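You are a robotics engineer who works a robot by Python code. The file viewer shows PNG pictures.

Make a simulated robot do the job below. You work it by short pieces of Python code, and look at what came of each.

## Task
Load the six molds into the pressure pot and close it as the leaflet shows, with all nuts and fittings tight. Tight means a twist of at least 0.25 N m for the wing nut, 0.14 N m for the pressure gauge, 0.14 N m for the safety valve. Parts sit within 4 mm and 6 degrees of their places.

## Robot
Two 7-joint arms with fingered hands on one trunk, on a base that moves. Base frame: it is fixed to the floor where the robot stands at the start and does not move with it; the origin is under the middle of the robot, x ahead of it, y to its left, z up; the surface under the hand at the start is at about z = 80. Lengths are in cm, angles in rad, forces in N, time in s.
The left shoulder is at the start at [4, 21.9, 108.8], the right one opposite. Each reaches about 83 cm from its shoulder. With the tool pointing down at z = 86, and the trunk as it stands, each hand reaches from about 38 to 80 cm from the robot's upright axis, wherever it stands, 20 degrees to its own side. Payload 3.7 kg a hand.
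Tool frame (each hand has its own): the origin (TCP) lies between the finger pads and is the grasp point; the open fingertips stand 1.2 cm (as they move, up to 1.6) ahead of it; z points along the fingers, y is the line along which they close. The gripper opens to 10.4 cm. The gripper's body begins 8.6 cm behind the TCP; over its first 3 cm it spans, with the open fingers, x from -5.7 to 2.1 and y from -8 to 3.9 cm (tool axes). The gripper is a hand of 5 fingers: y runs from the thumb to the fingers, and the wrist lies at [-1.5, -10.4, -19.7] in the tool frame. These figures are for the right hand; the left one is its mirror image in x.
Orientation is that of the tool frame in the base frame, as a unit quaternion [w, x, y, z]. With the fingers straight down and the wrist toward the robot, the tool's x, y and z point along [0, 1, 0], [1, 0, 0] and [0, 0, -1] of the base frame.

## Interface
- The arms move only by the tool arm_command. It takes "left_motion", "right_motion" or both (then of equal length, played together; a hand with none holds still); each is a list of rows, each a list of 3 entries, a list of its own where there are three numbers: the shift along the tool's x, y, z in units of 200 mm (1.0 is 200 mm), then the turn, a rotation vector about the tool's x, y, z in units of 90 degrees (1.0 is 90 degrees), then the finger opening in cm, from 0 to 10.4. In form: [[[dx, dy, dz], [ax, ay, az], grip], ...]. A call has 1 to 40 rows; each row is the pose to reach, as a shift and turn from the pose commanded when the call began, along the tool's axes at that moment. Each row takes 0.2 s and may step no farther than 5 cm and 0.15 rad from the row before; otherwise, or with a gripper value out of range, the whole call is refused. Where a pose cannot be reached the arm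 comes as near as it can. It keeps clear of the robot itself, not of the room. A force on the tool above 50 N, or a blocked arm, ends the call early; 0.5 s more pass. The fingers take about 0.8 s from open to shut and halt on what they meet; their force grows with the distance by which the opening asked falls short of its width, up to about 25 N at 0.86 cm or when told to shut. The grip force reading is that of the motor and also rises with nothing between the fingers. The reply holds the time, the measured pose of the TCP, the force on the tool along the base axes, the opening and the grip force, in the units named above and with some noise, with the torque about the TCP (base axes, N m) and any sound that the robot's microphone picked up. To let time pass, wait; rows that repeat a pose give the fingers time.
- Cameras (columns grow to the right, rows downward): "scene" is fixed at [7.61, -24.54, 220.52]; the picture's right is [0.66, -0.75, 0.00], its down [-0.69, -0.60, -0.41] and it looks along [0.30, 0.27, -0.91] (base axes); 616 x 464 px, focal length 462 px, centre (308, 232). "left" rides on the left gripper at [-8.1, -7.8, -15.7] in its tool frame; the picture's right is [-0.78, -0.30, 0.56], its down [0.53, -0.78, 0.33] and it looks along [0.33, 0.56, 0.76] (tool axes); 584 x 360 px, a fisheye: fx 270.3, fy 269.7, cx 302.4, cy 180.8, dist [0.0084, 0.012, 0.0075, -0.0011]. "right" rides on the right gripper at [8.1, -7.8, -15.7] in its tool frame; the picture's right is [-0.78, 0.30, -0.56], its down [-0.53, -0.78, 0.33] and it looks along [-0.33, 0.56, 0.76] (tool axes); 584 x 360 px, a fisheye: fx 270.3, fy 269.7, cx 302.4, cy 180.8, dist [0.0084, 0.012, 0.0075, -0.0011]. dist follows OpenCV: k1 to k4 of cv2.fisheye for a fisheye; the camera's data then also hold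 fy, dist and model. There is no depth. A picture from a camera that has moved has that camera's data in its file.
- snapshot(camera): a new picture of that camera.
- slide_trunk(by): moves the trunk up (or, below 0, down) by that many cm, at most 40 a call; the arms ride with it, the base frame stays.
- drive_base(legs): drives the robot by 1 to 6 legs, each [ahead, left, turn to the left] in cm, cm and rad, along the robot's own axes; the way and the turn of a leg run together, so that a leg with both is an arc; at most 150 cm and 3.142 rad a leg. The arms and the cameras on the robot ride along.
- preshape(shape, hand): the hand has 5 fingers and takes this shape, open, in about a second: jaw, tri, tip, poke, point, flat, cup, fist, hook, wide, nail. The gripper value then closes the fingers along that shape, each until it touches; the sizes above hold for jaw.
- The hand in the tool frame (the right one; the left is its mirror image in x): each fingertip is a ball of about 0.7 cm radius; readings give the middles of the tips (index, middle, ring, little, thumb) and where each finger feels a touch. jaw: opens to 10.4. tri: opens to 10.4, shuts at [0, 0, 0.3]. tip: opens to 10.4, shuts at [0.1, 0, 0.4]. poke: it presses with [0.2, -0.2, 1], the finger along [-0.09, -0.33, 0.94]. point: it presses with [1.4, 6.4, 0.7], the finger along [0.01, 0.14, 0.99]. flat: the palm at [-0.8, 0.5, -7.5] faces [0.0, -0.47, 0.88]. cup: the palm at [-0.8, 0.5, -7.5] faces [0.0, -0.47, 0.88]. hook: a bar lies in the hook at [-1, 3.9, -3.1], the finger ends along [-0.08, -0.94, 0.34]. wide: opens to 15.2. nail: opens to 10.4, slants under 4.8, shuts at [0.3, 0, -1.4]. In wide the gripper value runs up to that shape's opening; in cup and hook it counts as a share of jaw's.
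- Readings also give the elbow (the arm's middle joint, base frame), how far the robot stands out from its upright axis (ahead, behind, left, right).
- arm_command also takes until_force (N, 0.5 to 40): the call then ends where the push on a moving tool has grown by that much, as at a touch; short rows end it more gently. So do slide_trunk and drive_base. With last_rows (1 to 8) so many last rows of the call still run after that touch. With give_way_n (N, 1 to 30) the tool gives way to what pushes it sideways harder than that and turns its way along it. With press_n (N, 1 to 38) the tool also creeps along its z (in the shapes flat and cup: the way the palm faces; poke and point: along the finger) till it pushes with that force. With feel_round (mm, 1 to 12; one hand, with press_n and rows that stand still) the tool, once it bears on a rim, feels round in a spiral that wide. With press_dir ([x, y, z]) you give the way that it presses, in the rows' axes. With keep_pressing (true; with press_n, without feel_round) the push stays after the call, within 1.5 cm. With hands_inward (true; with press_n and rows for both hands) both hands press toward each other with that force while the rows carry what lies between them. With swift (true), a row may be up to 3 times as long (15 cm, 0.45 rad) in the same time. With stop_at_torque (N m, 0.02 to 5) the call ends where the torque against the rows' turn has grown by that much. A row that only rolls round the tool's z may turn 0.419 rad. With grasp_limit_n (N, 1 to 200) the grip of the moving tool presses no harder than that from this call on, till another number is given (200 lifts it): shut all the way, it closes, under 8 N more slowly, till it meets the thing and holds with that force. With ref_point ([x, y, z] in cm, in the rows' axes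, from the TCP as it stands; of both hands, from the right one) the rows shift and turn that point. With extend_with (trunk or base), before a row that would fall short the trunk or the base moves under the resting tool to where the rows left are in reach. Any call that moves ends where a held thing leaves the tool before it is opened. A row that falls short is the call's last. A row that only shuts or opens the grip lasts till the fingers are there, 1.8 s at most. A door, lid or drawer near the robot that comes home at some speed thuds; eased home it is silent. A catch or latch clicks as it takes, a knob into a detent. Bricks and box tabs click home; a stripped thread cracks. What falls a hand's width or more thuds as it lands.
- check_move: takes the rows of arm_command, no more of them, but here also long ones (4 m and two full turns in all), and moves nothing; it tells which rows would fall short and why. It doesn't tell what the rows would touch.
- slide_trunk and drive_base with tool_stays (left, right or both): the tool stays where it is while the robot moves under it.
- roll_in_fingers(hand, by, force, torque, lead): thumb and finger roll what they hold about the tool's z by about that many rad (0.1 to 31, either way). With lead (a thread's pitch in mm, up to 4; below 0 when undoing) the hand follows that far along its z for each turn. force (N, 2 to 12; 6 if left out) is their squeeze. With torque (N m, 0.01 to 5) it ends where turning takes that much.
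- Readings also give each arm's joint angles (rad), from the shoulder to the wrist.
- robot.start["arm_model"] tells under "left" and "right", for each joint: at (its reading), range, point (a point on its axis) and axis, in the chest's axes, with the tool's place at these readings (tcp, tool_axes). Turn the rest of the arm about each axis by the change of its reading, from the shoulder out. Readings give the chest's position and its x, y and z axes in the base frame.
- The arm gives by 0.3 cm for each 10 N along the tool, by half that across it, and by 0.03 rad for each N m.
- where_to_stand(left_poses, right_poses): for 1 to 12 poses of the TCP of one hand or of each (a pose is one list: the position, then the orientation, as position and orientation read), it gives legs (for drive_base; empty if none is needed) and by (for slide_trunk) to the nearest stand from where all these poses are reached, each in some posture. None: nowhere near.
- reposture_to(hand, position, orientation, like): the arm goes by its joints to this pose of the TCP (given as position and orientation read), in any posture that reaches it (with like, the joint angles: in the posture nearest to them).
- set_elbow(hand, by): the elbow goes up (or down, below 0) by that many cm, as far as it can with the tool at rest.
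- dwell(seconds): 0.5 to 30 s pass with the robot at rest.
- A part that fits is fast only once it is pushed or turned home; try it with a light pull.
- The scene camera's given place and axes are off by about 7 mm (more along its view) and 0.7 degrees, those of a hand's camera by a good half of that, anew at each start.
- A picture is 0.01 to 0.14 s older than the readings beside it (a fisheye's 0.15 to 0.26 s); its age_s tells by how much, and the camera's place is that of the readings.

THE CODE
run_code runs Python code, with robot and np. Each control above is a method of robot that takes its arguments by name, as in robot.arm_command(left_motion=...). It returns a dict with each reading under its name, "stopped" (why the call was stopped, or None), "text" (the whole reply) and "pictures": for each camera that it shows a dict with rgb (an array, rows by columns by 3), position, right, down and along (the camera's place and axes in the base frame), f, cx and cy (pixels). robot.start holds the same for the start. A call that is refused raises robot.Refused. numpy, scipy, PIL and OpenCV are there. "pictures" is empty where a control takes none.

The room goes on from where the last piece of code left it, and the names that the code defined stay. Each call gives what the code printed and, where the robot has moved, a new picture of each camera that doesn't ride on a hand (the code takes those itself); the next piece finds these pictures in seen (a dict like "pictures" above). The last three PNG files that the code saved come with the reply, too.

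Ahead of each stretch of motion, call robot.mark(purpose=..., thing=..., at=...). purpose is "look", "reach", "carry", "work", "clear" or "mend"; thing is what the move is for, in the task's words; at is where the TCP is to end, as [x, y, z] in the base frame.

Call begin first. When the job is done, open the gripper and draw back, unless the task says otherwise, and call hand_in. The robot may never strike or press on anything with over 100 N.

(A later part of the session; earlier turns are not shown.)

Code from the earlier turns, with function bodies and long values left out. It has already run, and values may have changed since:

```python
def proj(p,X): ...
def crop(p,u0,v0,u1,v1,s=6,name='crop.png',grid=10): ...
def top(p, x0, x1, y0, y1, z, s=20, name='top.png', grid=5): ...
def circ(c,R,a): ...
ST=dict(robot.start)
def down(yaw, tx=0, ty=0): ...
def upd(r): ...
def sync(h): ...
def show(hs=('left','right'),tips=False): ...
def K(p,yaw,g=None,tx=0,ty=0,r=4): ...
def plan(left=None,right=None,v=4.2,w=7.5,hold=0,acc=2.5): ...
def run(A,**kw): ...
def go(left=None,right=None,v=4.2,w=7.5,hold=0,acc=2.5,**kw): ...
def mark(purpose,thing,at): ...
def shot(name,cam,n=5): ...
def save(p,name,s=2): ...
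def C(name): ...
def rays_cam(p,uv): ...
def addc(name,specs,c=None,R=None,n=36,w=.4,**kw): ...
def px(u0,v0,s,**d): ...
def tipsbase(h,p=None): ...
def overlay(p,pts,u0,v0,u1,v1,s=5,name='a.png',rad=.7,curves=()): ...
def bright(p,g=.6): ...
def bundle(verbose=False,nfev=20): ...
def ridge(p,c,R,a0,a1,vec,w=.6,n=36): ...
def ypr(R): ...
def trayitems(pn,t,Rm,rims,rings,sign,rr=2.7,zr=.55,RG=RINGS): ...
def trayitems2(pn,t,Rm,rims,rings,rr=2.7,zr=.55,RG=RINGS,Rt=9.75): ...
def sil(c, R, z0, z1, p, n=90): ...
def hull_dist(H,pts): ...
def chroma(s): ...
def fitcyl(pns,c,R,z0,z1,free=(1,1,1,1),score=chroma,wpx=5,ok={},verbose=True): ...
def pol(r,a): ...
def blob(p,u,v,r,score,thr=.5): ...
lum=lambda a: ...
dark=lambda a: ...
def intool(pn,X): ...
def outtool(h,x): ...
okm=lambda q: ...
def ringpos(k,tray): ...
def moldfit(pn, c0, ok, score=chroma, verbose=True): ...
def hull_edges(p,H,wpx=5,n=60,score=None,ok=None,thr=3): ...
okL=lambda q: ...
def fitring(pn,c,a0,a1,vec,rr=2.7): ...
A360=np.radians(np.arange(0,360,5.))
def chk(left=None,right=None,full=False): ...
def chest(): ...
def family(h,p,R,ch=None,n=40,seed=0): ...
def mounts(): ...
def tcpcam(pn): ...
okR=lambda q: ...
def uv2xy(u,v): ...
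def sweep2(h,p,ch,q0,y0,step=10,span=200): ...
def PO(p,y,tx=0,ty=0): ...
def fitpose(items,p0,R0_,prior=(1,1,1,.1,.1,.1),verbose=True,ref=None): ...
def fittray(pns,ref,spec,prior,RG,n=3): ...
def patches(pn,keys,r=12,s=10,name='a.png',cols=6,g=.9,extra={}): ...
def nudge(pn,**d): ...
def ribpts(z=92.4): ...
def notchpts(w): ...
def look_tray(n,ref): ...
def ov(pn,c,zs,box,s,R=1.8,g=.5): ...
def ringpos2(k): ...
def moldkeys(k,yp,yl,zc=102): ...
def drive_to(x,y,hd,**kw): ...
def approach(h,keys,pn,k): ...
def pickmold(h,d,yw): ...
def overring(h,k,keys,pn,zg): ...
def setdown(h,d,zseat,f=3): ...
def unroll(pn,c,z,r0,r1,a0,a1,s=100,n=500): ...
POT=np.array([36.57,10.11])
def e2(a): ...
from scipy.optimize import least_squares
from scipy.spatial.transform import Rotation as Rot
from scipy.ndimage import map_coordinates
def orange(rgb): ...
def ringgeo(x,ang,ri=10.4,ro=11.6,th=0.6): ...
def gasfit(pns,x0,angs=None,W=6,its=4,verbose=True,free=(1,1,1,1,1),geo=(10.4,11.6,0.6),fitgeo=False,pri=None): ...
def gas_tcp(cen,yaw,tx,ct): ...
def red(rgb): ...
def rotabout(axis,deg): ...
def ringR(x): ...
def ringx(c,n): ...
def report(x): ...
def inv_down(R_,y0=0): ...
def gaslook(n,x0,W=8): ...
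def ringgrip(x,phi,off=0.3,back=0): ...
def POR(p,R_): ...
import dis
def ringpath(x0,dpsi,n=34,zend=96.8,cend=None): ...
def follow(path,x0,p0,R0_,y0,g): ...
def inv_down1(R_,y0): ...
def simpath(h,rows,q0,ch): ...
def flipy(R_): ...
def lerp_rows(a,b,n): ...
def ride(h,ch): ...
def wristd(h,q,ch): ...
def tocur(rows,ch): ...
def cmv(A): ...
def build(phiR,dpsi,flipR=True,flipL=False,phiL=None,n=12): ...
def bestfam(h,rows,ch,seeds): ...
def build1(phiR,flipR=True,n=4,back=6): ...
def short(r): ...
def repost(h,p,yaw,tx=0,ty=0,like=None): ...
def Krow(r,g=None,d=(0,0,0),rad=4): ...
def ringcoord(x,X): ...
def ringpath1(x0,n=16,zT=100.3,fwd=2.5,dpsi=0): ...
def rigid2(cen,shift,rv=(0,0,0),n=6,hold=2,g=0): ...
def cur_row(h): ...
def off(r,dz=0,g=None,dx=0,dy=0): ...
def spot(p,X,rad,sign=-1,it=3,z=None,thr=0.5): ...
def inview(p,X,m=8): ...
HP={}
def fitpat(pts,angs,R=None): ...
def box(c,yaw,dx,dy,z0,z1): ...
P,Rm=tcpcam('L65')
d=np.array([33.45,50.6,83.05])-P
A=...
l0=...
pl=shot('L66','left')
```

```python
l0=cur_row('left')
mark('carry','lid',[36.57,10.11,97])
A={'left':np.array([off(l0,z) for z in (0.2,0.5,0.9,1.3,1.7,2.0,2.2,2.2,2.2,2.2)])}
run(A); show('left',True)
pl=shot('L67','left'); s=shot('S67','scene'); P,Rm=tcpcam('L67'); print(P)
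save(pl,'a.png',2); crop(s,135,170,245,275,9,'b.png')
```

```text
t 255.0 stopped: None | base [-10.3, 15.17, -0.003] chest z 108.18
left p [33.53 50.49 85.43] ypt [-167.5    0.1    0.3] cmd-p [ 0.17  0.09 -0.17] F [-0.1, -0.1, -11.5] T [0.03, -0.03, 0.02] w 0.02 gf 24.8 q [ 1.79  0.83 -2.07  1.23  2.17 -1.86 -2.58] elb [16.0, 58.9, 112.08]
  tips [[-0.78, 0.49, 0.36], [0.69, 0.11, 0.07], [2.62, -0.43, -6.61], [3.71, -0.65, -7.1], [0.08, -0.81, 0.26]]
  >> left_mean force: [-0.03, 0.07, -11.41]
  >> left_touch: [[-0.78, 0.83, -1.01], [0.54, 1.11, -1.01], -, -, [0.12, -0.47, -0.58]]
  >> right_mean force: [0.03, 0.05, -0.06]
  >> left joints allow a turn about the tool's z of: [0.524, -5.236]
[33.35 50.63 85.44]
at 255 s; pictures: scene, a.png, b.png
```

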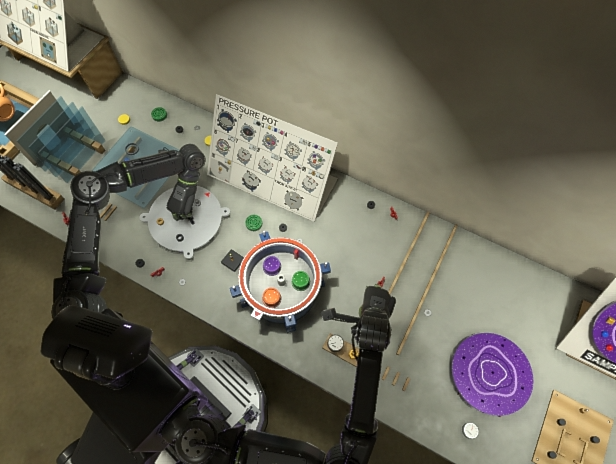

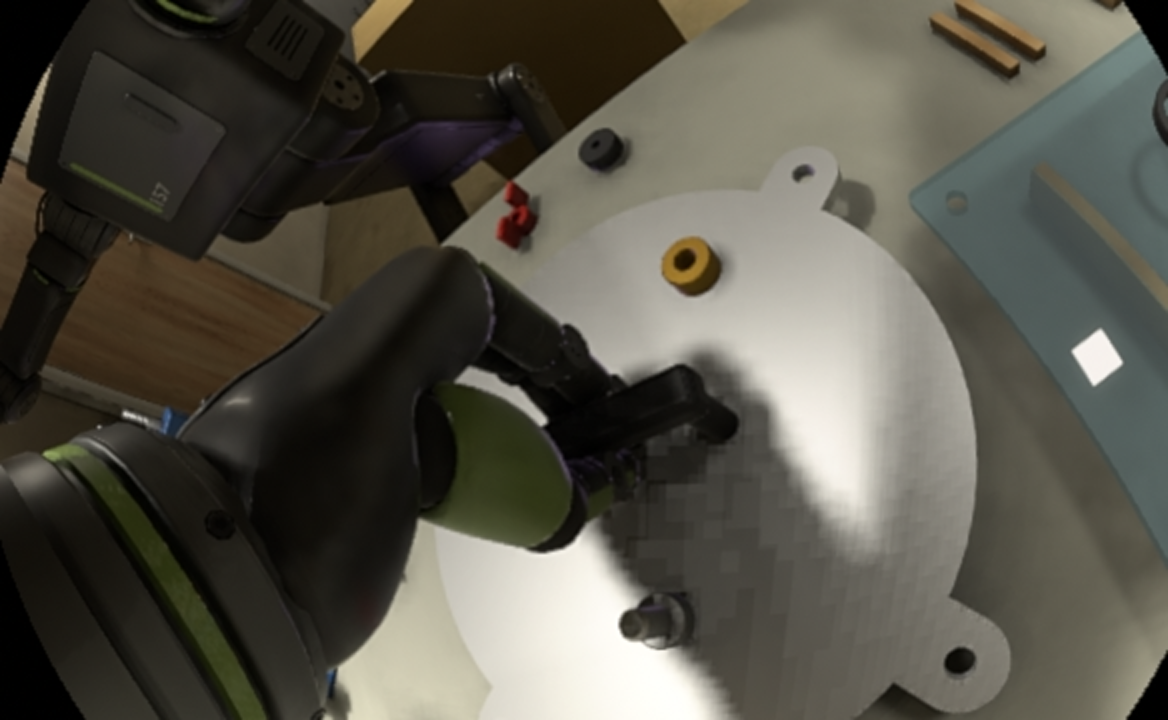

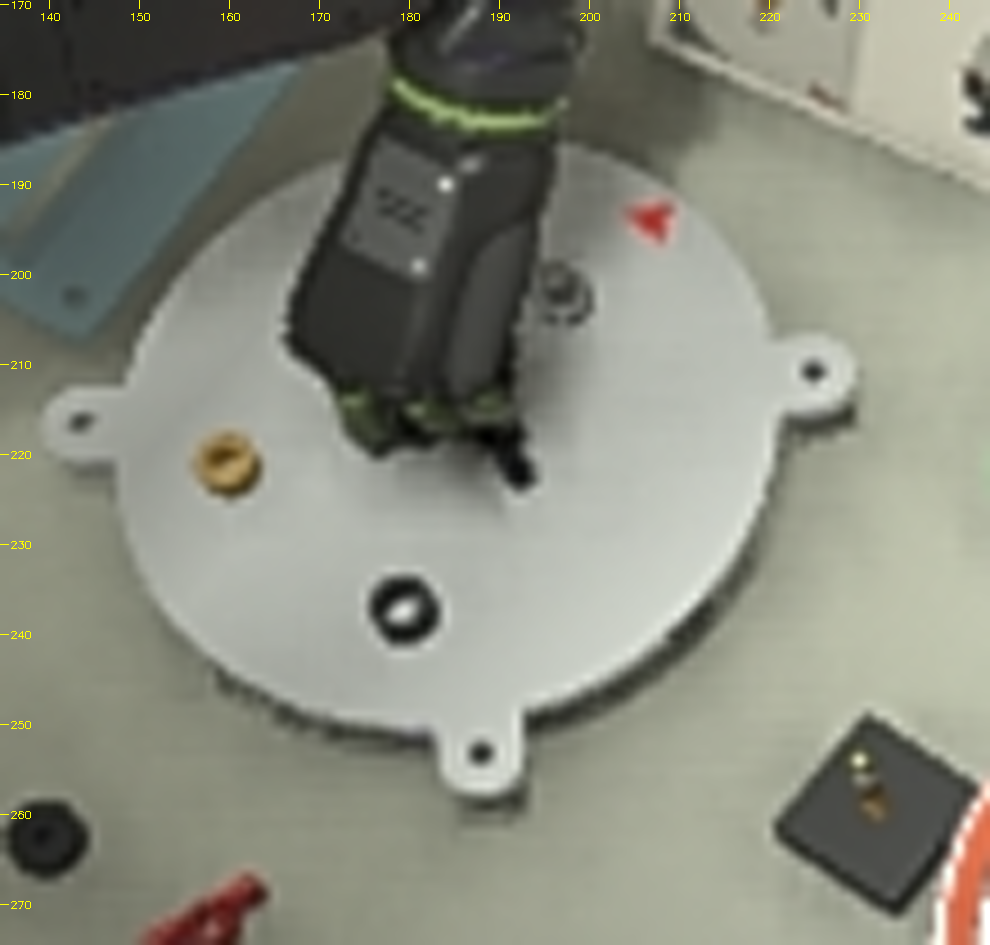

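```python
def tri2(obs):
    A_=np.zeros((3,3)); b_=np.zeros(3)
    for pn,X in obs:
        o=C(pn)['position']; d=X-o; d/=np.linalg.norm(d); M=np.eye(3)-np.outer(d,d); w=1/np.linalg.norm(X-o)**2*(C(pn)['f']/270)**2; A_+=w*M; b_+=w*M@o
    return np.linalg.solve(A_,b_)
def cspot(p,X,rad,score,R_=np.eye(3),it=3,thr=0.5):
    X=np.array(X,float); g=score(p['rgb'].astype(float))
    a=np.linspace(-rad,rad,41); gx,gy=np.meshgrid(a,a); m=np.hypot(gx,gy)<=rad; rim=m&(np.hypot(gx,gy)>0.85*rad)
    for _ in range(it):
        U=proj(p,X+gx[...,None]*R_[:,0]+gy[...,None]*R_[:,1]); v=map_coordinates(g,[U[...,1],U[...,0]],order=1,mode='nearest')
        Ab=np.c_[np.ones(rim.sum()),gx[rim],gy[rim]]; co=np.linalg.lstsq(Ab,v[rim],rcond=None)[0]; d=(v-co[0]-co[1]*gx-co[2]*gy)*m
        w=np.clip((d/d.max()-thr+0.15)/0.3,0,1)
        X+=(w*gx).sum()/w.sum()*R_[:,0]+(w*gy).sum()/w.sum()*R_[:,1]
    return X,2*np.sqrt(w.sum()*(a[1]-a[0])**2/np.pi),d.max()
DK=lambda f:-f.mean(2); BR=lambda f:f.mean(2); RD=lambda f:f[...,0]-f[...,1]; YL=lambda f:f[...,0]-f[...,2]
for pn in ('L62','L50','L63','L64','S51'):
    p=C(pn); print(pn,[ (np.round(cspot(p,X,r_,sc)[0][:2],2).tolist(),round(float(cspot(p,X,r_,sc)[1]),2)) if inview(p,X) else None for X,r_,sc in (([26.1,53.6,82.25],0.85,lambda f:-YL(f)),([26.1,53.6,81.7],2.0,YL),([28.1,44.6,81.7],2.0,DK),([43.8,52.9,81.0],1.7,RD))])
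top(C('L62'),23,31,42,57,82.25,60,'a.png',1); top(C('L50'),23,31,42,57,82.25,60,'b.png',1); top(C('L63'),23,31,42,57,82.25,60,'c.png',1)
```

```text
L62 [([26.07, 53.66], 0.88), ([25.81, 53.54], 1.94), ([27.96, 44.85], 2.53), ([43.86, 52.92], 1.36)]
L50 [([26.01, 53.55], 0.83), ([26.22, 53.49], 1.91), ([27.98, 44.82], 2.28), ([43.79, 52.84], 1.32)]
L63 [([26.34, 53.57], 0.9), ([26.02, 53.41], 1.94), ([28.75, 44.18], 2.3), None]
L64 [([26.11, 53.57], 0.91), ([25.77, 53.39], 1.96), ([28.2, 43.99], 2.14), None]
S51 [([25.79, 53.09], 0.31), ([26.18, 53.44], 2.3), ([28.05, 44.59], 2.23), ([43.92, 52.7], 1.4)]
at 255 s; pictures: a.png, b.png, c.png
```

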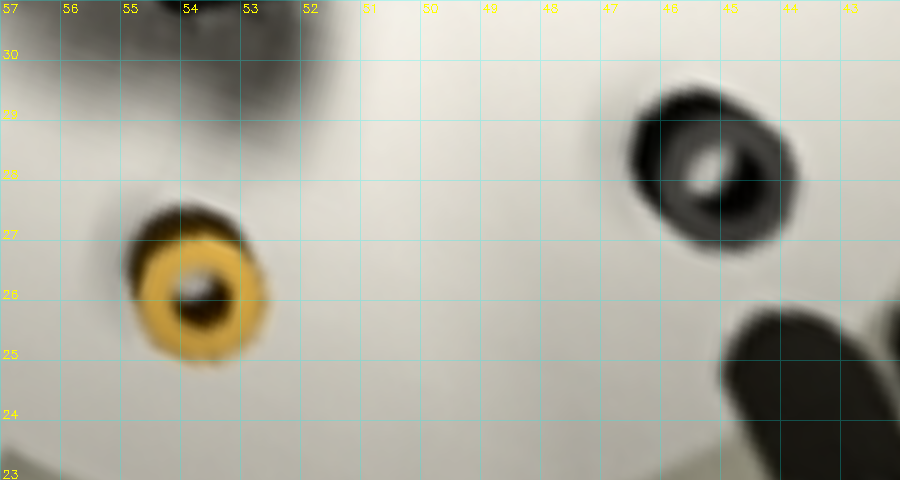

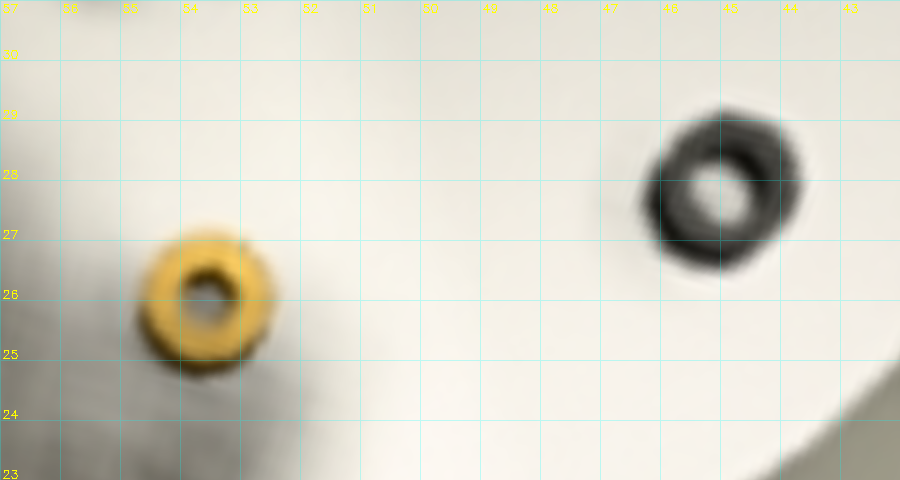

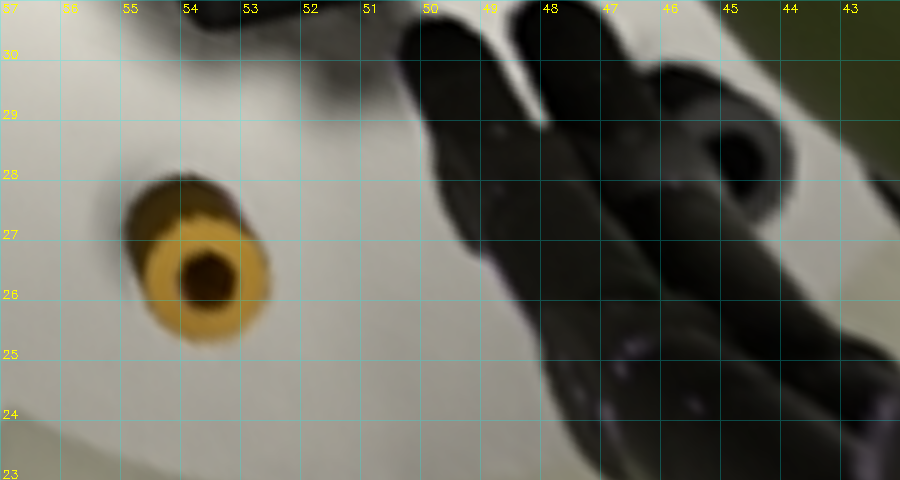

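```python
LM={k:(np.r_[13.38*np.cos(np.radians(a)),13.38*np.sin(np.radians(a)),0],1.0,DK) for k,a in dict(FL=50,FR=-50,NL=138,NR=-138).items()}
LM['brass']=(np.array([6.52,-4.56,1.15]),0.85,lambda f:-YL(f)); LM['tri']=(np.array([-10.68,0,0]),1.6,RD)
def lidR(x): return Rot.from_rotvec([x[4],x[5],0]).as_matrix()@rotabout([0,0,1],x[3])
def lidfit(spec,x0,its=3,verbose=True,pri=None,start=None):
    x=np.array(x0,float)
    for it in range(its):
        obs=[]
        for pn,ks in spec.items():
            p=C(pn)
            for k in ks:
                m,rad,sc=LM[k]; R_=lidR(x); X=x[:3]+R_@m
                if it==0 and start and (pn,k) in start: obs.append((pn,k,np.array(start[pn,k],float))); continue
                if it==0 and start: continue
                if not inview(p,X,4): continue
                Y,d,c_=cspot(p,X,rad,sc,R_); obs.append((pn,k,proj(p,Y)))
        def res(y):
            R_=lidR(y); o=[proj(C(pn),y[:3]+R_@LM[k][0])-uv for pn,k,uv in obs]
            o=[v*(1.5 if ob[0][0]=='S' else 1) for v,ob in zip(o,obs)]
            o.append(np.r_[(y[:3]-x0[:3])*0.2,y[4:]*2] if pri is None else pri(y)); return np.concatenate(o)
        so=least_squares(res,x,loss='soft_l1',f_scale=0.7,x_scale=[1,1,1,5,.1,.1]); x=so.x
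    if verbose: print('lid',x[:3].round(2),'yaw %.2f'%x[3],'tilt',np.degrees(x[4:]).round(2),[(o[0],o[1],r.round(1).tolist()) for o,r in zip(obs,so.fun[:2*len(obs)].reshape(-1,2))])
    return x
def lidcurves(x):
    R_=lidR(x); cs=[x[:3]+circ(np.zeros(3),12.1,A360)@R_.T]
    for k in ('FL','FR','NL','NR'): cs.append(x[:3]+circ(LM[k][0],0.46,A360[::6])@R_.T)
    return cs
x0=np.array([33.2,50.5,83.2,-175,0,0])
st={('L67','FR'):(401.5,86.5),('L67','NR'):(480,330.5),('L67','brass'):(342,130),('S67','FR'):(143.3,216.3),('S67','FL'):(187.8,253.2),('S67','NL'):(224.8,210.8),('S67','tri'):(207,194)}
xl=lidfit({'L67':['FR','NR','brass'],'S67':['FR','FL','NL','tri']},x0,start=st)
P,Rm=tcpcam('L67'); print('lid centre in tool',Rm.T@(xl[:3]-P), 'R in tool', np.degrees(Rot.from_matrix(Rm.T@lidR(xl)@down(0)).as_rotvec()))
overlay(pl,[],200,60,530,360,3,'a.png',curves=lidcurves(xl))
```

```text
lid [33.28 50.51 83.38] yaw -176.76 tilt [0.2  2.03] [('L67', 'FR', [-0.0, -0.2]), ('L67', 'NR', [-0.1, 0.3]), ('L67', 'brass', [0.1, 0.2]), ('S67', 'FR', [-0.9, 1.1]), ('S67', 'FL', [0.3, -0.5]), ('S67', 'NL', [-0.2, -0.1]), ('S67', 'tri', [-0.7, 1.0])]
Traceback (most recent call last):
  File "code134", line 30, in <module>
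    P,Rm=tcpcam('L67'); print('lid centre in tool',Rm.T@(xl[:3]-P), 'R in tool', np.degrees(Rot.from_matrix(Rm.T@lidR(xl)@down(0)).as_rotvec()))
                                                                                                                          ~~~~^^^
  File "code9", line 11, in down
    return Rz(yaw)@RD@Rot.from_rotvec(np.radians([tx,ty,0])).as_matrix()
           ~~~~~~~^~~
ValueError: matmul: Input operand 1 does not have enough dimensions (has 0, gufunc core with signature (n?,k),(k,m?)->(n?,m?) requires 1)
at 255 s; pictures: none, as the robot has not moved
```

```python
REDS=lambda f:f[...,0]-f[...,1]
LM['tri']=(np.array([-10.68,0,0]),1.6,REDS)
RD=np.array([[0,1,0],[1,0,0],[0,0,-1.]])
print(down(4,10,0).round(2))
import types,builtins
def gl(code):
    o=set(i.argval for i in dis.get_instructions(code) if i.opname=='LOAD_GLOBAL')
    for c_ in code.co_consts:
        if isinstance(c_,types.CodeType): o|=gl(c_)
    return o
used={}
for n,f in list(globals().items()):
    if isinstance(f,types.FunctionType) and f.__code__.co_filename.startswith('code'):
        for g_ in gl(f.__code__):
            if not hasattr(builtins,g_): used.setdefault(g_,[]).append(n)
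print({k:type(globals().get(k)).__name__ for k in used if not isinstance(globals().get(k),(types.FunctionType,types.ModuleType))})
print(sorted(k for k in used if isinstance(globals().get(k),types.FunctionType)))
P,Rm=tcpcam('L67'); print('lid centre in tool',Rm.T@(xl[:3]-P))
overlay(pl,[],200,60,530,360,3,'a.png',curves=lidcurves(xl))
```

```text
[[-0.07  0.98 -0.17]
 [ 1.    0.07 -0.01]
 [ 0.   -0.17 -0.98]]
{'robot': 'Robot', 'Rot': 'type', 'PIC': 'dict', 'DP': 'dict', 'CAL': 'dict', 'OBS': 'dict', 'PTS': 'dict', 'CIRC': 'dict', 'ZPRI': 'dict', 'KNOWN': 'list', 'EOBS': 'dict', 'RD': 'ndarray', 'ARM': 'dict', 'ST': 'dict', 'LOG': 'list', 'YAW': 'dict', 'CMD': 'dict', 'POT': 'ndarray', 'RINGS': 'dict', 'OFF': 'dict', 'MNT': 'dict', 'RW': 'dict', 'A360': 'ndarray', 'TRAY2': 'tuple', 'MOLD': 'dict', 'ZT': 'float', 'GEO': 'tuple', 'PchipInterpolator': 'type', 'HI': 'ndarray', 'LO': 'ndarray', 'XG': 'ndarray', 'LM': 'dict'}
['C', 'K', 'PO', 'R2q', 'Rz', 'add', 'bright', 'camR', 'chest', 'chk', 'circ', 'corr', 'corr2', 'crop', 'cspot', 'decomp', 'dense', 'down', 'e2', 'edges', 'fitcyl', 'fitpose', 'fitring', 'fittray', 'fk', 'flipy', 'follow', 'gasfit', 'gaussian_filter1d', 'gl', 'go', 'grip', 'hit', 'hits', 'hull_dist', 'hull_edges', 'ik', 'inv_down1', 'inview', 'least_squares', 'lidR', 'map_coordinates', 'mark', 'meas', 'moldfit', 'notchpts', 'okL', 'okR', 'orth', 'overlay', 'plan', 'proj', 'q2R', 'ray', 'rays_cam', 'reg', 'report', 'ribpts', 'ridge', 'ringR', 'ringgeo', 'ringgrip', 'ringpath', 'ringpath1', 'ringpos2', 'rod', 'rotabout', 'run', 'samp', 'save', 'shot', 'show', 'sil', 'snap', 'sync', 'tcpcam', 'timed', 'torows', 'trayitems2', 'tri', 'upd', 'warp', 'yawof', 'ypr']
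lid centre in tool [0.09 0.1  2.06]
at 255 s; pictures: a.png
```

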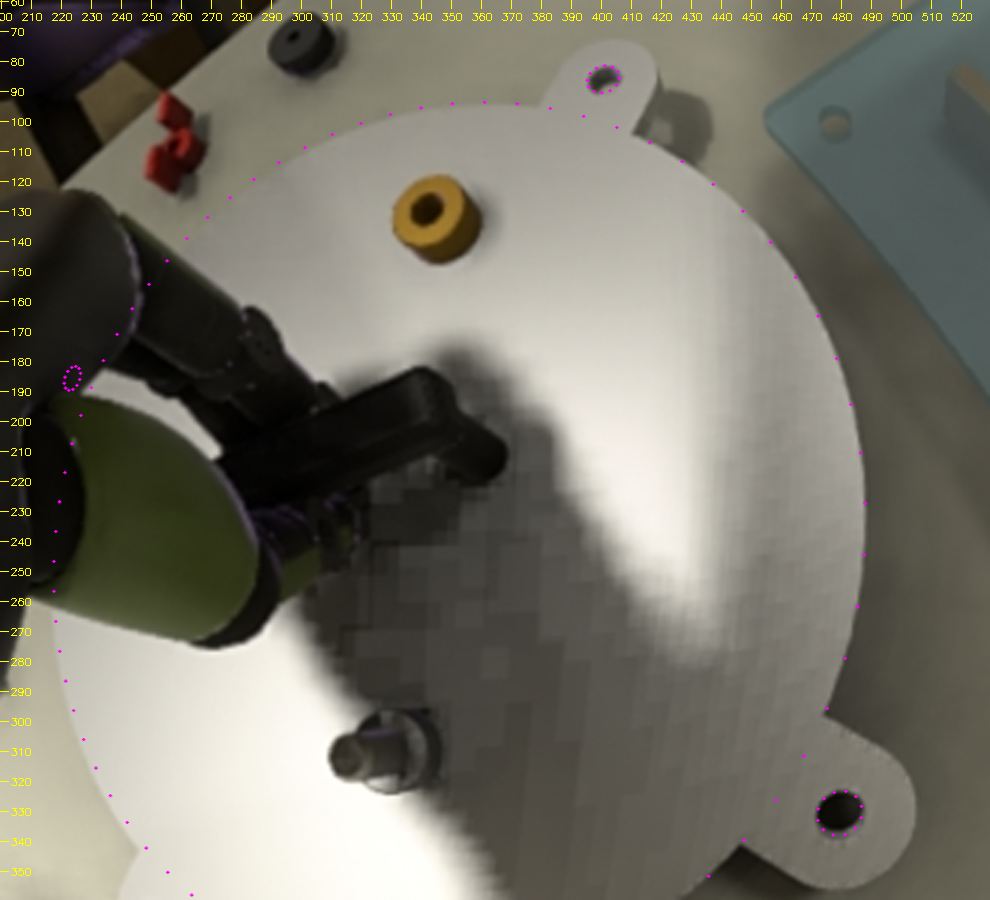

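```python
upd(robot.dwell(seconds=1.5)); show('left',True)
pl=shot('L68','left'); s=shot('S68','scene')
xl2=lidfit({'L68':['FR','NR','brass'],'S68':['FR','FL','NL','tri']},xl)
yE=12.5+9.2
kl=[K([33.5,50,95],-150,0,r=6),K([34.5,38,102.5],-85,0,r=8),K([*POT[:2],102.5],yE,0,r=2),K([*POT[:2],101],yE,0)]
print(chk(left=kl)); A=plan(left=kl,v=2.4,w=5.5,acc=0.6); print(len(A['left'])); print(A['left'][::3,:4].round(0))
```

```text
t 256.5 stopped: None | base [-10.3, 15.17, -0.003] chest z 108.18
left p [33.58 50.48 85.22] ypt [-167.5    0.1    0.3] cmd-p [0.12 0.1  0.04] F [-0.3, 0.8, -11.6] T [-0.02, -0.02, -0.01] w 0.02 gf 24.8 q [ 1.79  0.83 -2.07  1.23  2.17 -1.86 -2.58] elb [16.0, 58.9, 112.08]
  tips [[-0.95, 0.55, 0.41], [0.64, 0.16, 0.24], [2.54, -0.36, -6.59], [3.71, -0.65, -7.1], [0.08, -0.62, 0.08]]
  >> left_mean force: [-0.19, -0.07, -11.21]
  >> left_touch: [[-1.0, 0.74, -1.03], [0.56, 1.11, -0.99], -, -, [0.13, -0.56, -0.75]]
  >> right_mean force: [-0.01, 0.09, 0.15]
lid [33.29 50.61 83.24] yaw -178.56 tilt [0.46 1.33] [('L68', 'FR', [-0.3, 0.1]), ('L68', 'NR', [0.2, 0.4]), ('L68', 'brass', [0.0, 0.2]), ('S68', 'FR', [-0.9, 0.4]), ('S68', 'FL', [-0.2, -0.4]), ('S68', 'NL', [-0.3, 0.2]), ('S68', 'tri', [-0.7, 0.8])]
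left rows 26-28/28 from [ 36.  11. 102.  17.] to [ 37.  10. 101.  22.] (row 26: joint 5, 6 at its end (1 is at the shoulder); short by 1.0 cm and 3.002 rad; another p
37
[[  34.   50.   87. -165.]
 [  34.   50.   94. -151.]
 [  34.   47.   97. -135.]
 [  34.   44.   99. -119.]
 [  34.   41.  100. -103.]
 [  34.   38.  102.  -87.]
 [  35.   34.  102.  -71.]
 [  35.   30.  102.  -55.]
 [  35.   26.  102.  -39.]
 [  36.   22.  102.  -22.]
 [  36.   17.  102.   -6.]
 [  36.   13.  102.   10.]
 [  37.   10.  101.   22.]]
at 256 s; pictures: scene
```

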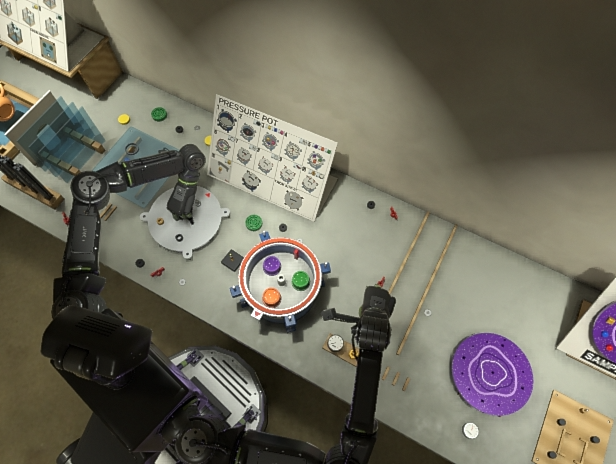

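```python
upd(robot.dwell(seconds=2.5)); show('left',True)
pl=shot('L69','left'); s=shot('S69','scene')
xl3=lidfit({'L69':['FR','NR','brass'],'S69':['FR','FL','NL','tri']},xl2)
crop(bright(pl),220,120,420,300,6,'a.png')
```

```text
t 259.0 stopped: None | base [-10.3, 15.17, -0.003] chest z 108.18
left p [33.57 50.49 85.22] ypt [-167.5    0.1    0.3] cmd-p [0.13 0.09 0.04] F [0.5, 0.0, -10.4] T [0.02, -0.04, -0.03] w 0.02 gf 24.8 q [ 1.79  0.83 -2.07  1.23  2.17 -1.86 -2.58] elb [16.0, 58.9, 112.08]
  tips [[-0.95, 0.55, 0.41], [0.76, 0.04, 0.11], [2.54, -0.36, -6.59], [3.71, -0.65, -7.1], [-0.14, -0.57, 0.1]]
  >> left_mean force: [0.16, 0.11, -11.46]
  >> left_touch: [[-1.02, 0.72, -1.04], [0.53, 1.2, -0.99], -, -, [-0.06, -0.57, -0.7]]
  >> right_mean force: [0.16, -0.19, -0.02]
lid [33.32 50.62 82.97] yaw -174.51 tilt [-0.16  1.46] [('L69', 'FR', [0.0, -1.5]), ('L69', 'NR', [-0.6, 0.3]), ('L69', 'brass', [0.7, 0.4]), ('S69', 'FR', [-0.7, 3.9]), ('S69', 'FL', [3.3, -0.6]), ('S69', 'NL', [-0.0, -1.3]), ('S69', 'tri', [-1.7, 0.9])]
at 259 s; pictures: scene, a.png
```

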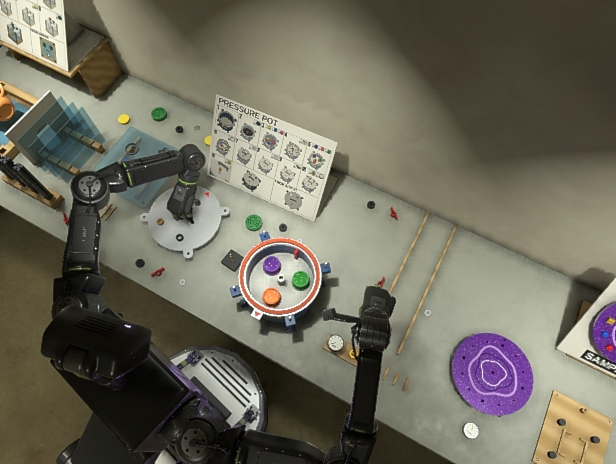

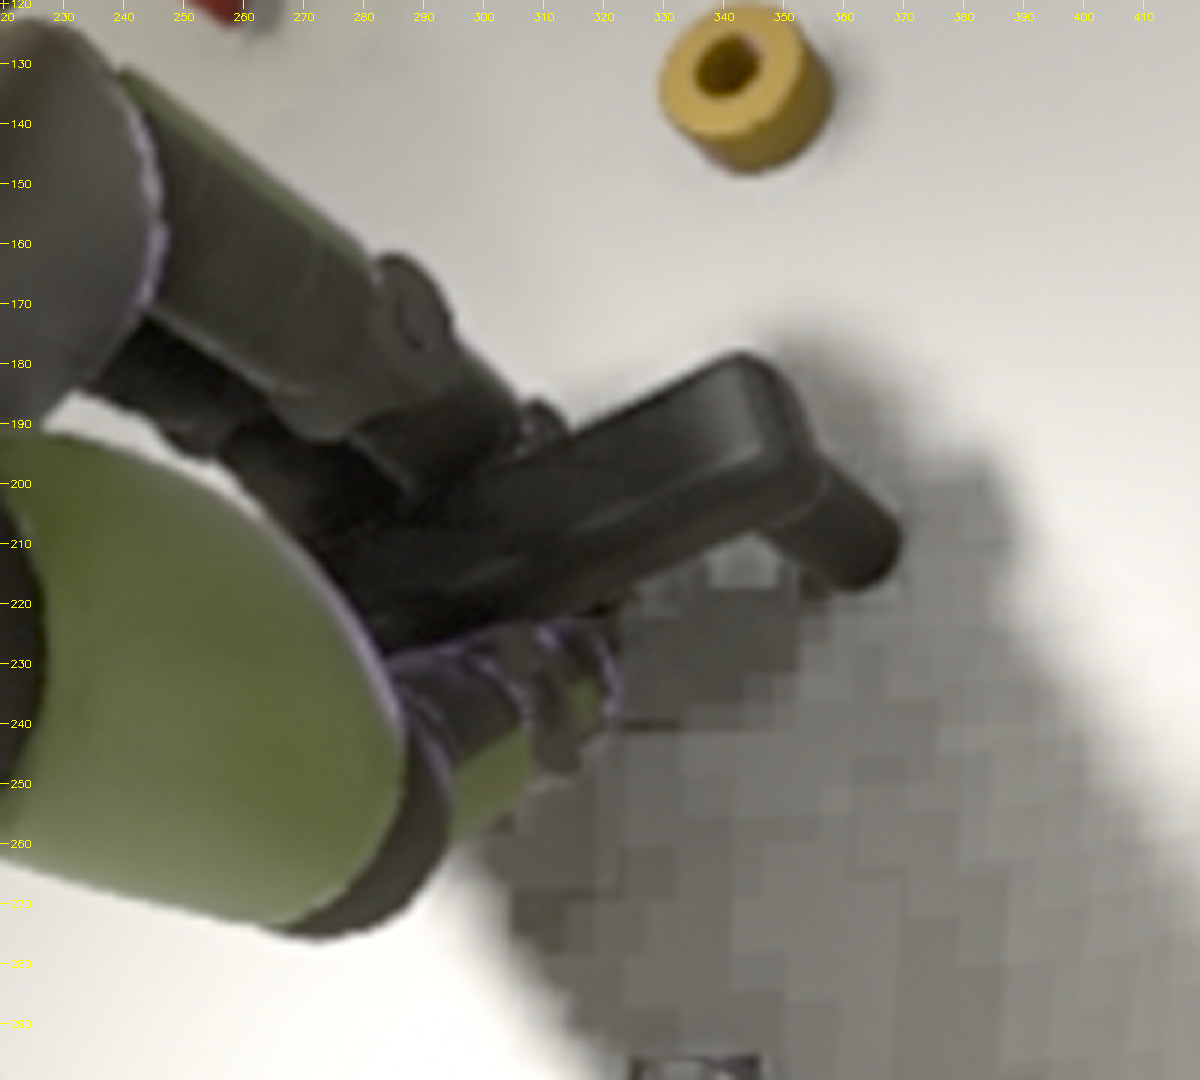

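```python
def yawonly(pn,ks,x0):
    best=None
    for dy in (-3,0,3):
        x=x0.copy(); x[3]+=dy
        x=lidfit({pn:ks},x,verbose=False,pri=lambda y:np.r_[(y[:3]-x0[:3])*[1,1,10],(y[4:]-x0[4:])*300])
        sc=sum(cspot(C(pn),x[:3]+lidR(x)@LM[k][0],LM[k][1],LM[k][2],lidR(x),it=1)[2] for k in ks)
        if best is None or sc>best[0]: best=(sc,x)
    return best[1]
xm=np.array([33.3,50.6,83.2,-176.5,0,np.radians(1.5)])
for n in (67,68,69): print(n,yawonly('L%d'%n,['FR','NR','brass'],xm)[3].round(2),yawonly('S%d'%n,['FR','FL','NL','tri'],xm)[3].round(2))
for i in range(4):
    upd(robot.dwell(seconds=0.5)); a=shot('Lt','left',n=1); b=shot('St','scene',n=1)
    print(ST['clock'],yawonly('Lt',['FR','NR','brass'],xm)[[0,1,3]].round(2),yawonly('St',['FR','FL','NL','tri'],xm)[3].round(2),ST['left_fingertips'][0],ST['left_fingertips'][1],ST['left_fingertips'][4],ST['left_wrist_torque'])
```

```text
67 -176.7 -177.52
68 -178.62 -178.74
69 -174.36 -177.28
259.5 [  33.37   50.73 -175.31] -175.11 [-0.95, 0.55, 0.41] [0.76, 0.04, 0.11] [-0.15, -0.71, 0.13] [0.01, 0.0, 0.05]
260.0 [  33.36   50.72 -175.89] -174.64 [-0.95, 0.55, 0.41] [0.76, 0.04, 0.11] [-0.15, -0.71, 0.13] [-0.03, 0.0, 0.0]
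260.5 [  33.37   50.71 -175.46] -174.86 [-0.95, 0.55, 0.41] [0.76, 0.04, 0.11] [-0.15, -0.71, 0.13] [0.0, -0.01, 0.02]
261.0 [  33.36   50.71 -175.63] -174.74 [-0.95, 0.55, 0.41] [0.76, 0.04, 0.11] [-0.15, -0.71, 0.13] [0.01, 0.01, 0.01]
at 261 s; pictures: scene
```

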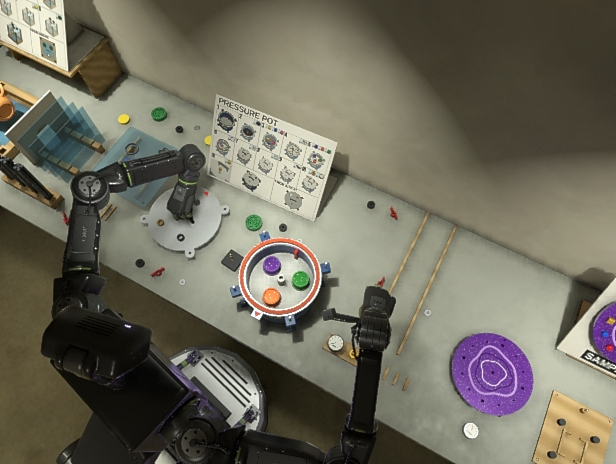

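```python
mark('carry','lid',[36.57,10.11,97.3])
kl=[K([33.5,50,95],-152,0,r=6),K([34.5,38,102.3],-90,0,r=8),K([36.4,11.0,102.0],10,0)]
print(chk(left=kl))
r=go(left=kl,v=2.2,w=5.0,acc=0.5)
show('left',True)
if ST.get('stopped') is None:
    r=go(left=[K([36.5,10.1,101.3],20.3,0)],v=0.6,w=2.0,acc=0.5,hold=6)
    show('left',True)
pl=shot('L70','left'); s=shot('S70','scene'); p=shot('R70','right')
save(pl,'a.png',2); crop(s,215,205,345,340,8,'b.png'); crop(p,0,0,260,260,4,'c.png')
```

```text
ok 27
t 268.9 stopped: None | base [-10.3, 15.17, -0.003] chest z 108.61
left p [ 36.13  10.84 102.05] ypt [10.   0.1  0.2] cmd-p [ 0.27  0.16 -0.05] F [0.1, 0.4, -11.1] T [-0.01, 0.02, 0.0] w 0.02 gf 25.1 q [ 2.4   0.05 -2.05  1.71  1.71 -1.2   1.72] elb [15.89, 37.04, 131.71]
  tips [[-0.93, 0.45, 0.32], [0.76, 0.04, 0.11], [2.6, -0.36, -6.59], [3.71, -0.65, -7.1], [-0.16, -0.75, 0.22]]
  >> left_touch: [[-1.0, 0.81, -1.01], [0.69, 0.98, -0.96], -, -, [-0.11, -0.58, -0.76]]
  >> left joints allow a turn about the tool's z of: [2.967, -1.047]
t 272.5 stopped: None | base [-10.3, 15.17, -0.003] chest z 108.46
left p [ 36.17  10.08 101.41] ypt [20.2 -0.1  0.2] cmd-p [ 0.33  0.02 -0.11] F [-0.6, -0.1, -12.2] T [0.0, -0.01, 0.02] w 0.02 gf 24.8 q [ 2.35 -0.02 -2.02  1.63  1.72 -1.33  1.86] elb [16.93, 34.3, 130.2]
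  tips [[-0.65, 0.57, 0.42], [0.95, 0.08, 0.17], [2.6, -0.36, -6.59], [3.71, -0.65, -7.1], [0.02, -0.54, 0.13]]
  >> left_mean force: [0.02, -0.21, -11.29]
  >> left_touch: [[-0.76, 0.87, -1.07], [0.89, 1.18, -1.1], -, -, [-0.11, -0.52, -0.94]]
  >> right_mean force: [-0.12, -0.01, 0.02]
  >> left joints allow a turn about the tool's z of: [3.142, -0.873]
at 273 s; pictures: scene, a.png, b.png, c.png
```

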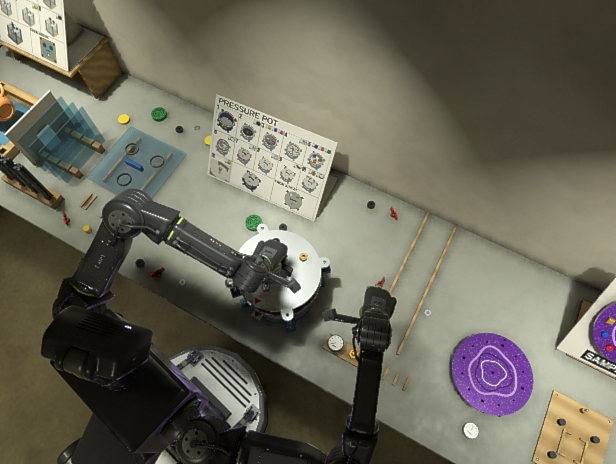

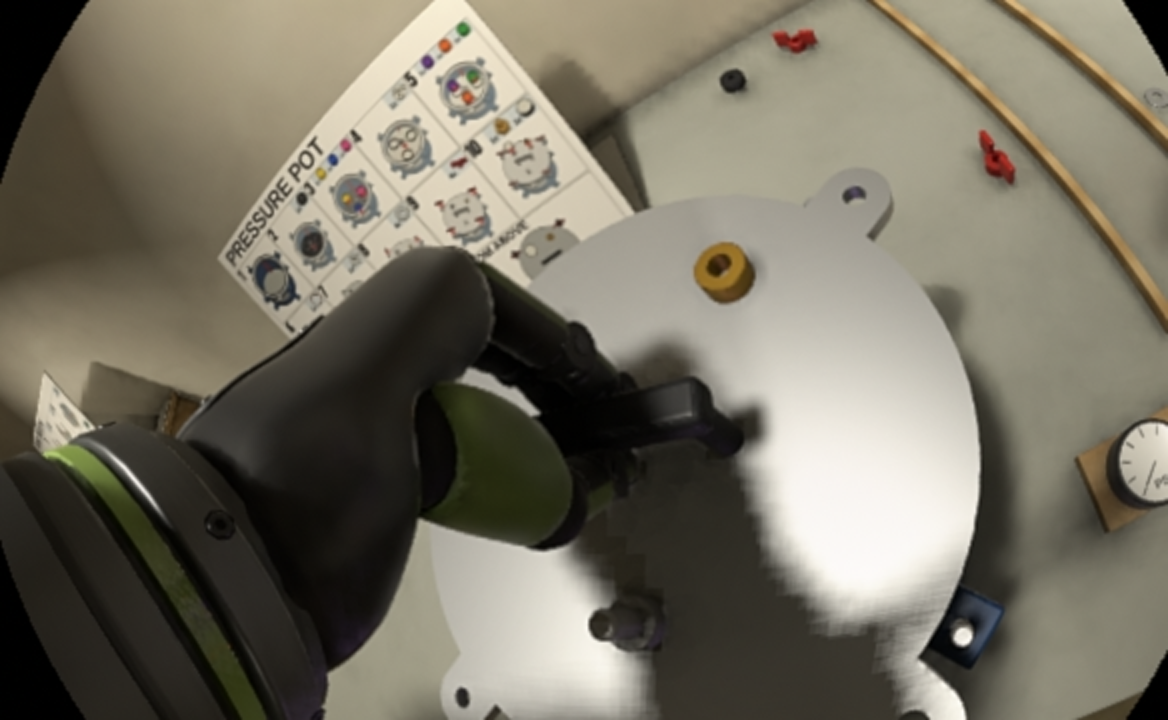

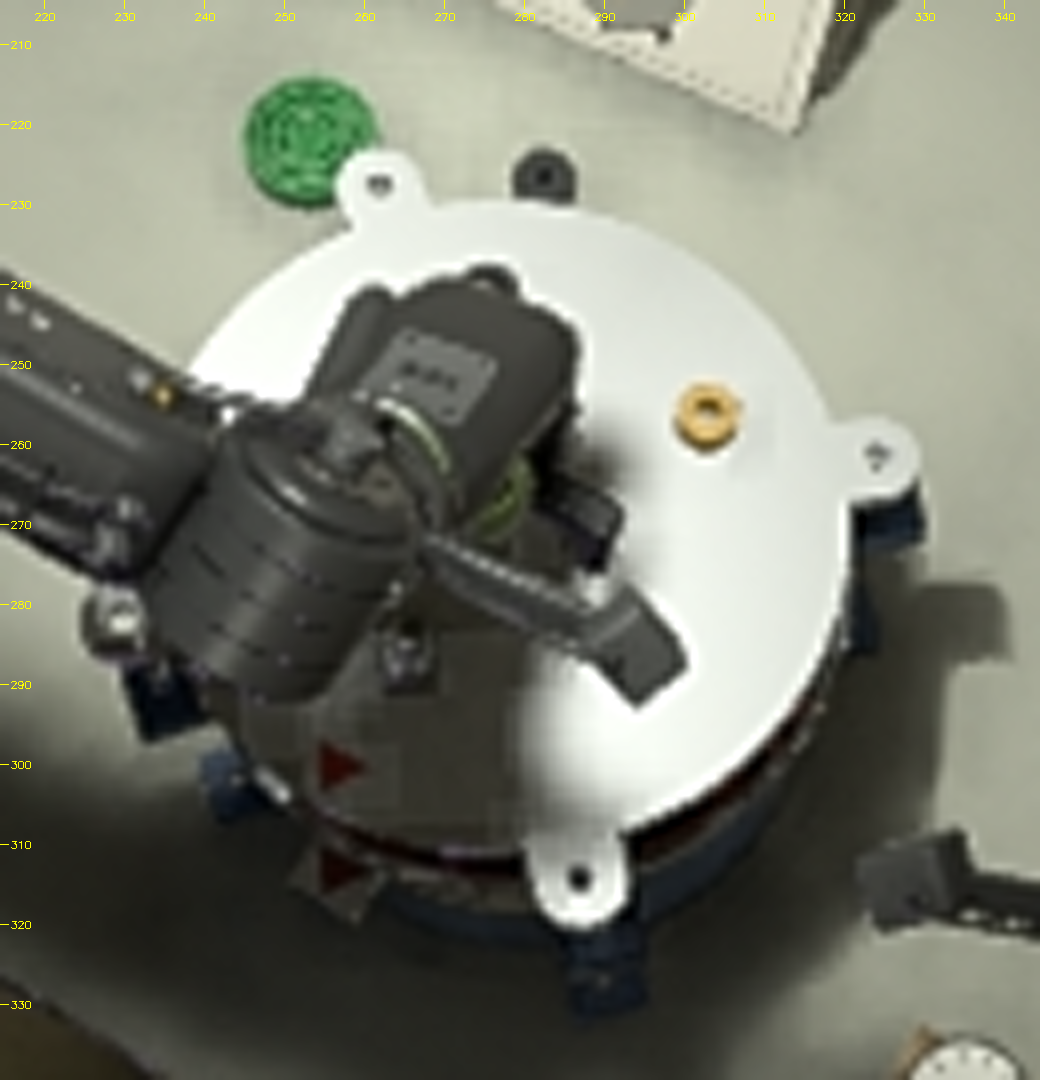

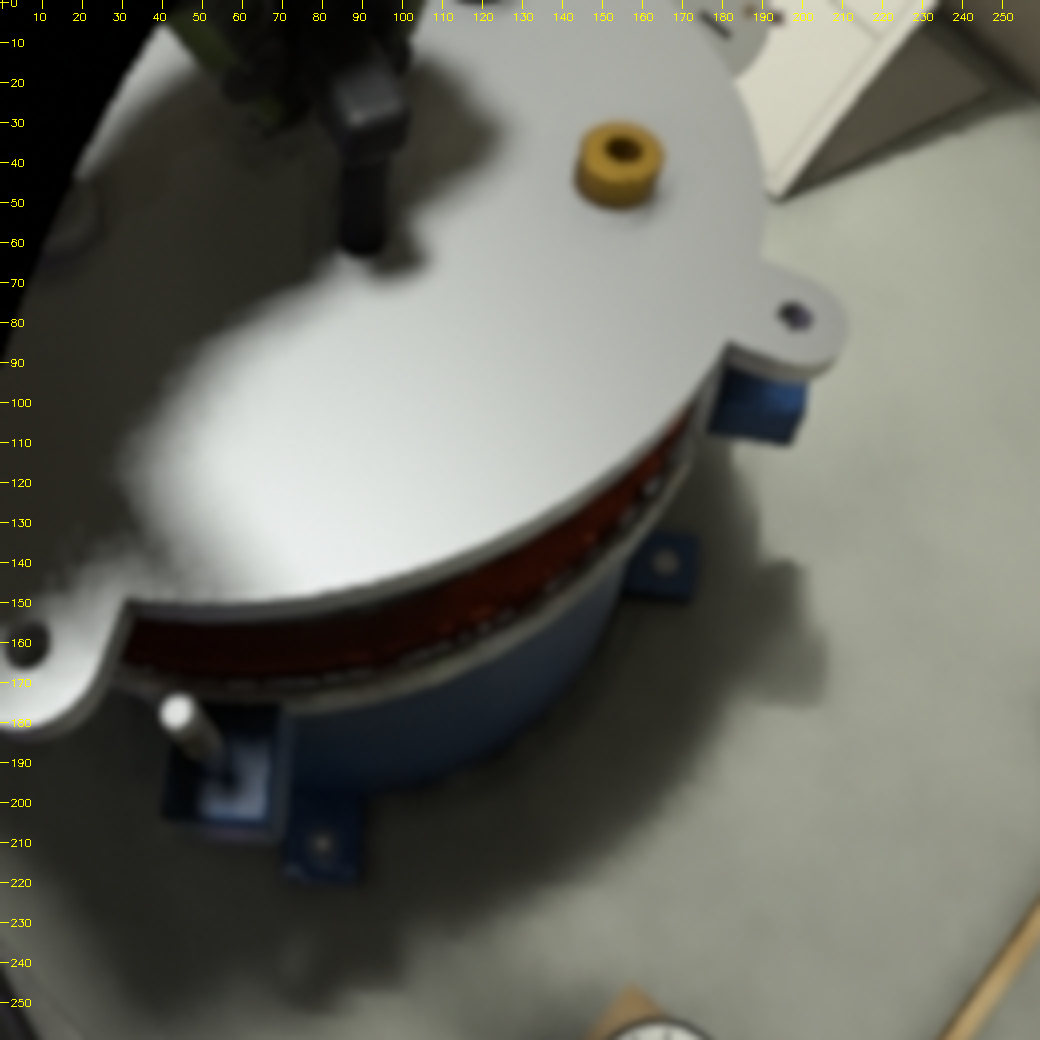

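```python
def yawscan(pn,ks,x0,span=16):
    p=C(pn); g=p['rgb'].astype(float); best=None
    a=np.linspace(0,2*np.pi,12,endpoint=False); e=np.c_[np.cos(a),np.sin(a),0*a]
    for dy in np.arange(-span,span+.1,1.0):
        x=x0.copy(); x[3]+=dy; R_=lidR(x); sc=0
        for k in ks:
            m,rad,f=LM[k]; X=x[:3]+R_@m
            if not inview(p,X,3): continue
            U=proj(p,np.vstack([X+0.2*e@R_.T,X+rad*e@R_.T])); v=f(np.stack([map_coordinates(g[...,c_],[U[:,1],U[:,0]],order=1,mode='nearest') for c_ in range(3)],-1)[None])[0]
            sc+=min(v[:12].mean()-np.sort(v[12:])[-3],60)
        if best is None or sc>best[0]: best=(sc,x)
    return lidfit({pn:ks},best[1],verbose=False,pri=lambda y:np.r_[(y[:3]-x0[:3])*[1,1,10],(y[4:]-x0[4:])*300])
xm=np.array([36.3,10.1,99.3,10,0,np.radians(-1.5)])
print(yawscan('L70',['FR','NL','NR','brass'],xm)[[0,1,3]].round(2),yawscan('S70',['FR','FL','NR','tri'],xm)[[0,1,3]].round(2))
for i in range(6):
    upd(robot.dwell(seconds=0.7)); a=shot('Lt','left',n=1); b=shot('St','scene',n=1)
    print(ST['clock'],yawscan('Lt',['FR','NL','NR','brass'],xm)[[0,1,3]].round(2),yawscan('St',['FR','FL','NR','tri'],xm)[[0,1,3]].round(2),ST['left_fingertips'][0],ST['left_fingertips'][1],ST['left_fingertips'][4],ST['left_wrist_torque'])
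```

```text
[36.23 10.24  0.32] [36.34 10.48 11.54]
273.2 [36.06 10.    7.66] [36.33 10.23  7.28] [-1.05, 0.47, 0.39] [0.93, 0.06, 0.08] [0.03, -0.53, 0.04] [-0.02, -0.03, -0.05]
273.9 [35.87 10.2   3.18] [36.21 10.32  5.19] [-1.02, 0.38, 0.43] [0.91, 0.13, 0.2] [0.03, -0.48, 0.11] [0.01, -0.03, 0.06]
274.6 [36.02  9.52 19.22] [36.32 10.27  5.32] [-0.85, 0.19, 0.38] [0.92, 0.28, 0.18] [0.03, -0.48, 0.11] [-0.04, -0.01, -0.04]
275.3 [36.47  9.78 14.57] [36.32 10.26  7.86] [-0.96, 0.36, 0.47] [0.68, 0.09, 0.14] [-0.15, -0.59, 0.12] [0.03, -0.02, 0.02]
276.0 [35.9   9.95  8.9 ] [36.3  10.3   9.42] [-0.96, 0.36, 0.47] [0.95, 0.04, 0.1] [-0.15, -0.59, 0.12] [0.0, -0.05, 0.0]
276.7 [36.39  9.82 14.96] [36.25 10.43  9.83] [-0.96, 0.36, 0.47] [1.04, 0.0, 0.13] [0.1, -0.49, 0.05] [-0.05, 0.0, 0.0]
at 277 s; pictures: scene
```

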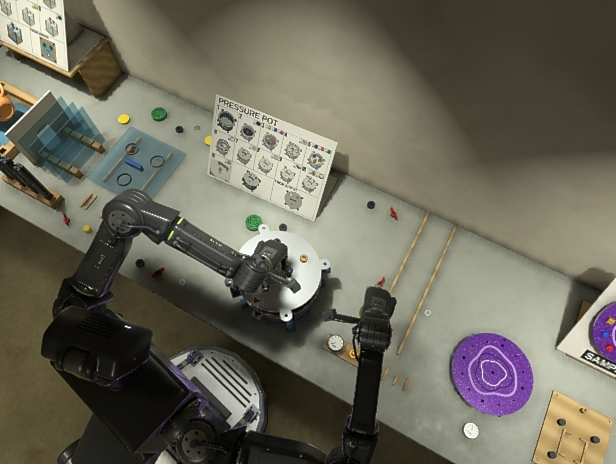

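```python
def peek():
    a=shot('Lt','left',n=1); b=shot('St','scene',n=1)
    yl=yawscan('Lt',['FR','NL','NR','brass'],xm); ys=yawscan('St',['FR','FL','NR','tri'],xm)
    print(ST['clock'],yl[[0,1,3]].round(2),ys[[0,1,3]].round(2),ST['left_fingertips'][0],ST['left_fingertips'][1],ST['left_fingertips'][4],ST['left_gripper_force'])
    return yl[3],ys[3]
prev=None
for i in range(6):
    upd(robot.dwell(seconds=1.3)); a_,b_=peek()
    if prev is not None and abs(a_-b_)<1.3 and abs(b_-prev)<0.5: print('calm'); break
    prev=b_
```

```text
278.0 [36.43  9.78 14.69] [36.32 10.17  6.86] [-0.91, 0.24, 0.4] [0.83, 0.05, 0.24] [-0.12, -0.55, 0.09] 25.1
279.3 [35.9   9.99  6.45] [36.3  10.21  5.85] [-1.11, 0.37, 0.34] [0.96, 0.01, 0.22] [0.0, -0.57, 0.07] 25.2
280.6 [35.97 10.    6.6 ] [36.29 10.25  6.41] [-1.11, 0.37, 0.34] [0.96, 0.01, 0.22] [0.0, -0.57, 0.07] 24.9
281.9 [36.52  9.86 15.  ] [36.26 10.39  9.97] [-1.03, 0.32, 0.33] [1.14, -0.06, 0.13] [0.0, -0.57, 0.07] 25.8
283.2 [36.52  9.88 14.68] [36.26 10.41  9.48] [-0.92, 0.33, 0.38] [1.14, -0.06, 0.13] [0.0, -0.57, 0.07] 24.6
284.5 [35.96 10.02  7.8 ] [36.25 10.19  6.01] [-0.92, 0.33, 0.38] [0.78, 0.03, 0.15] [0.0, -0.57, 0.07] 25.1
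at 285 s; pictures: scene
```

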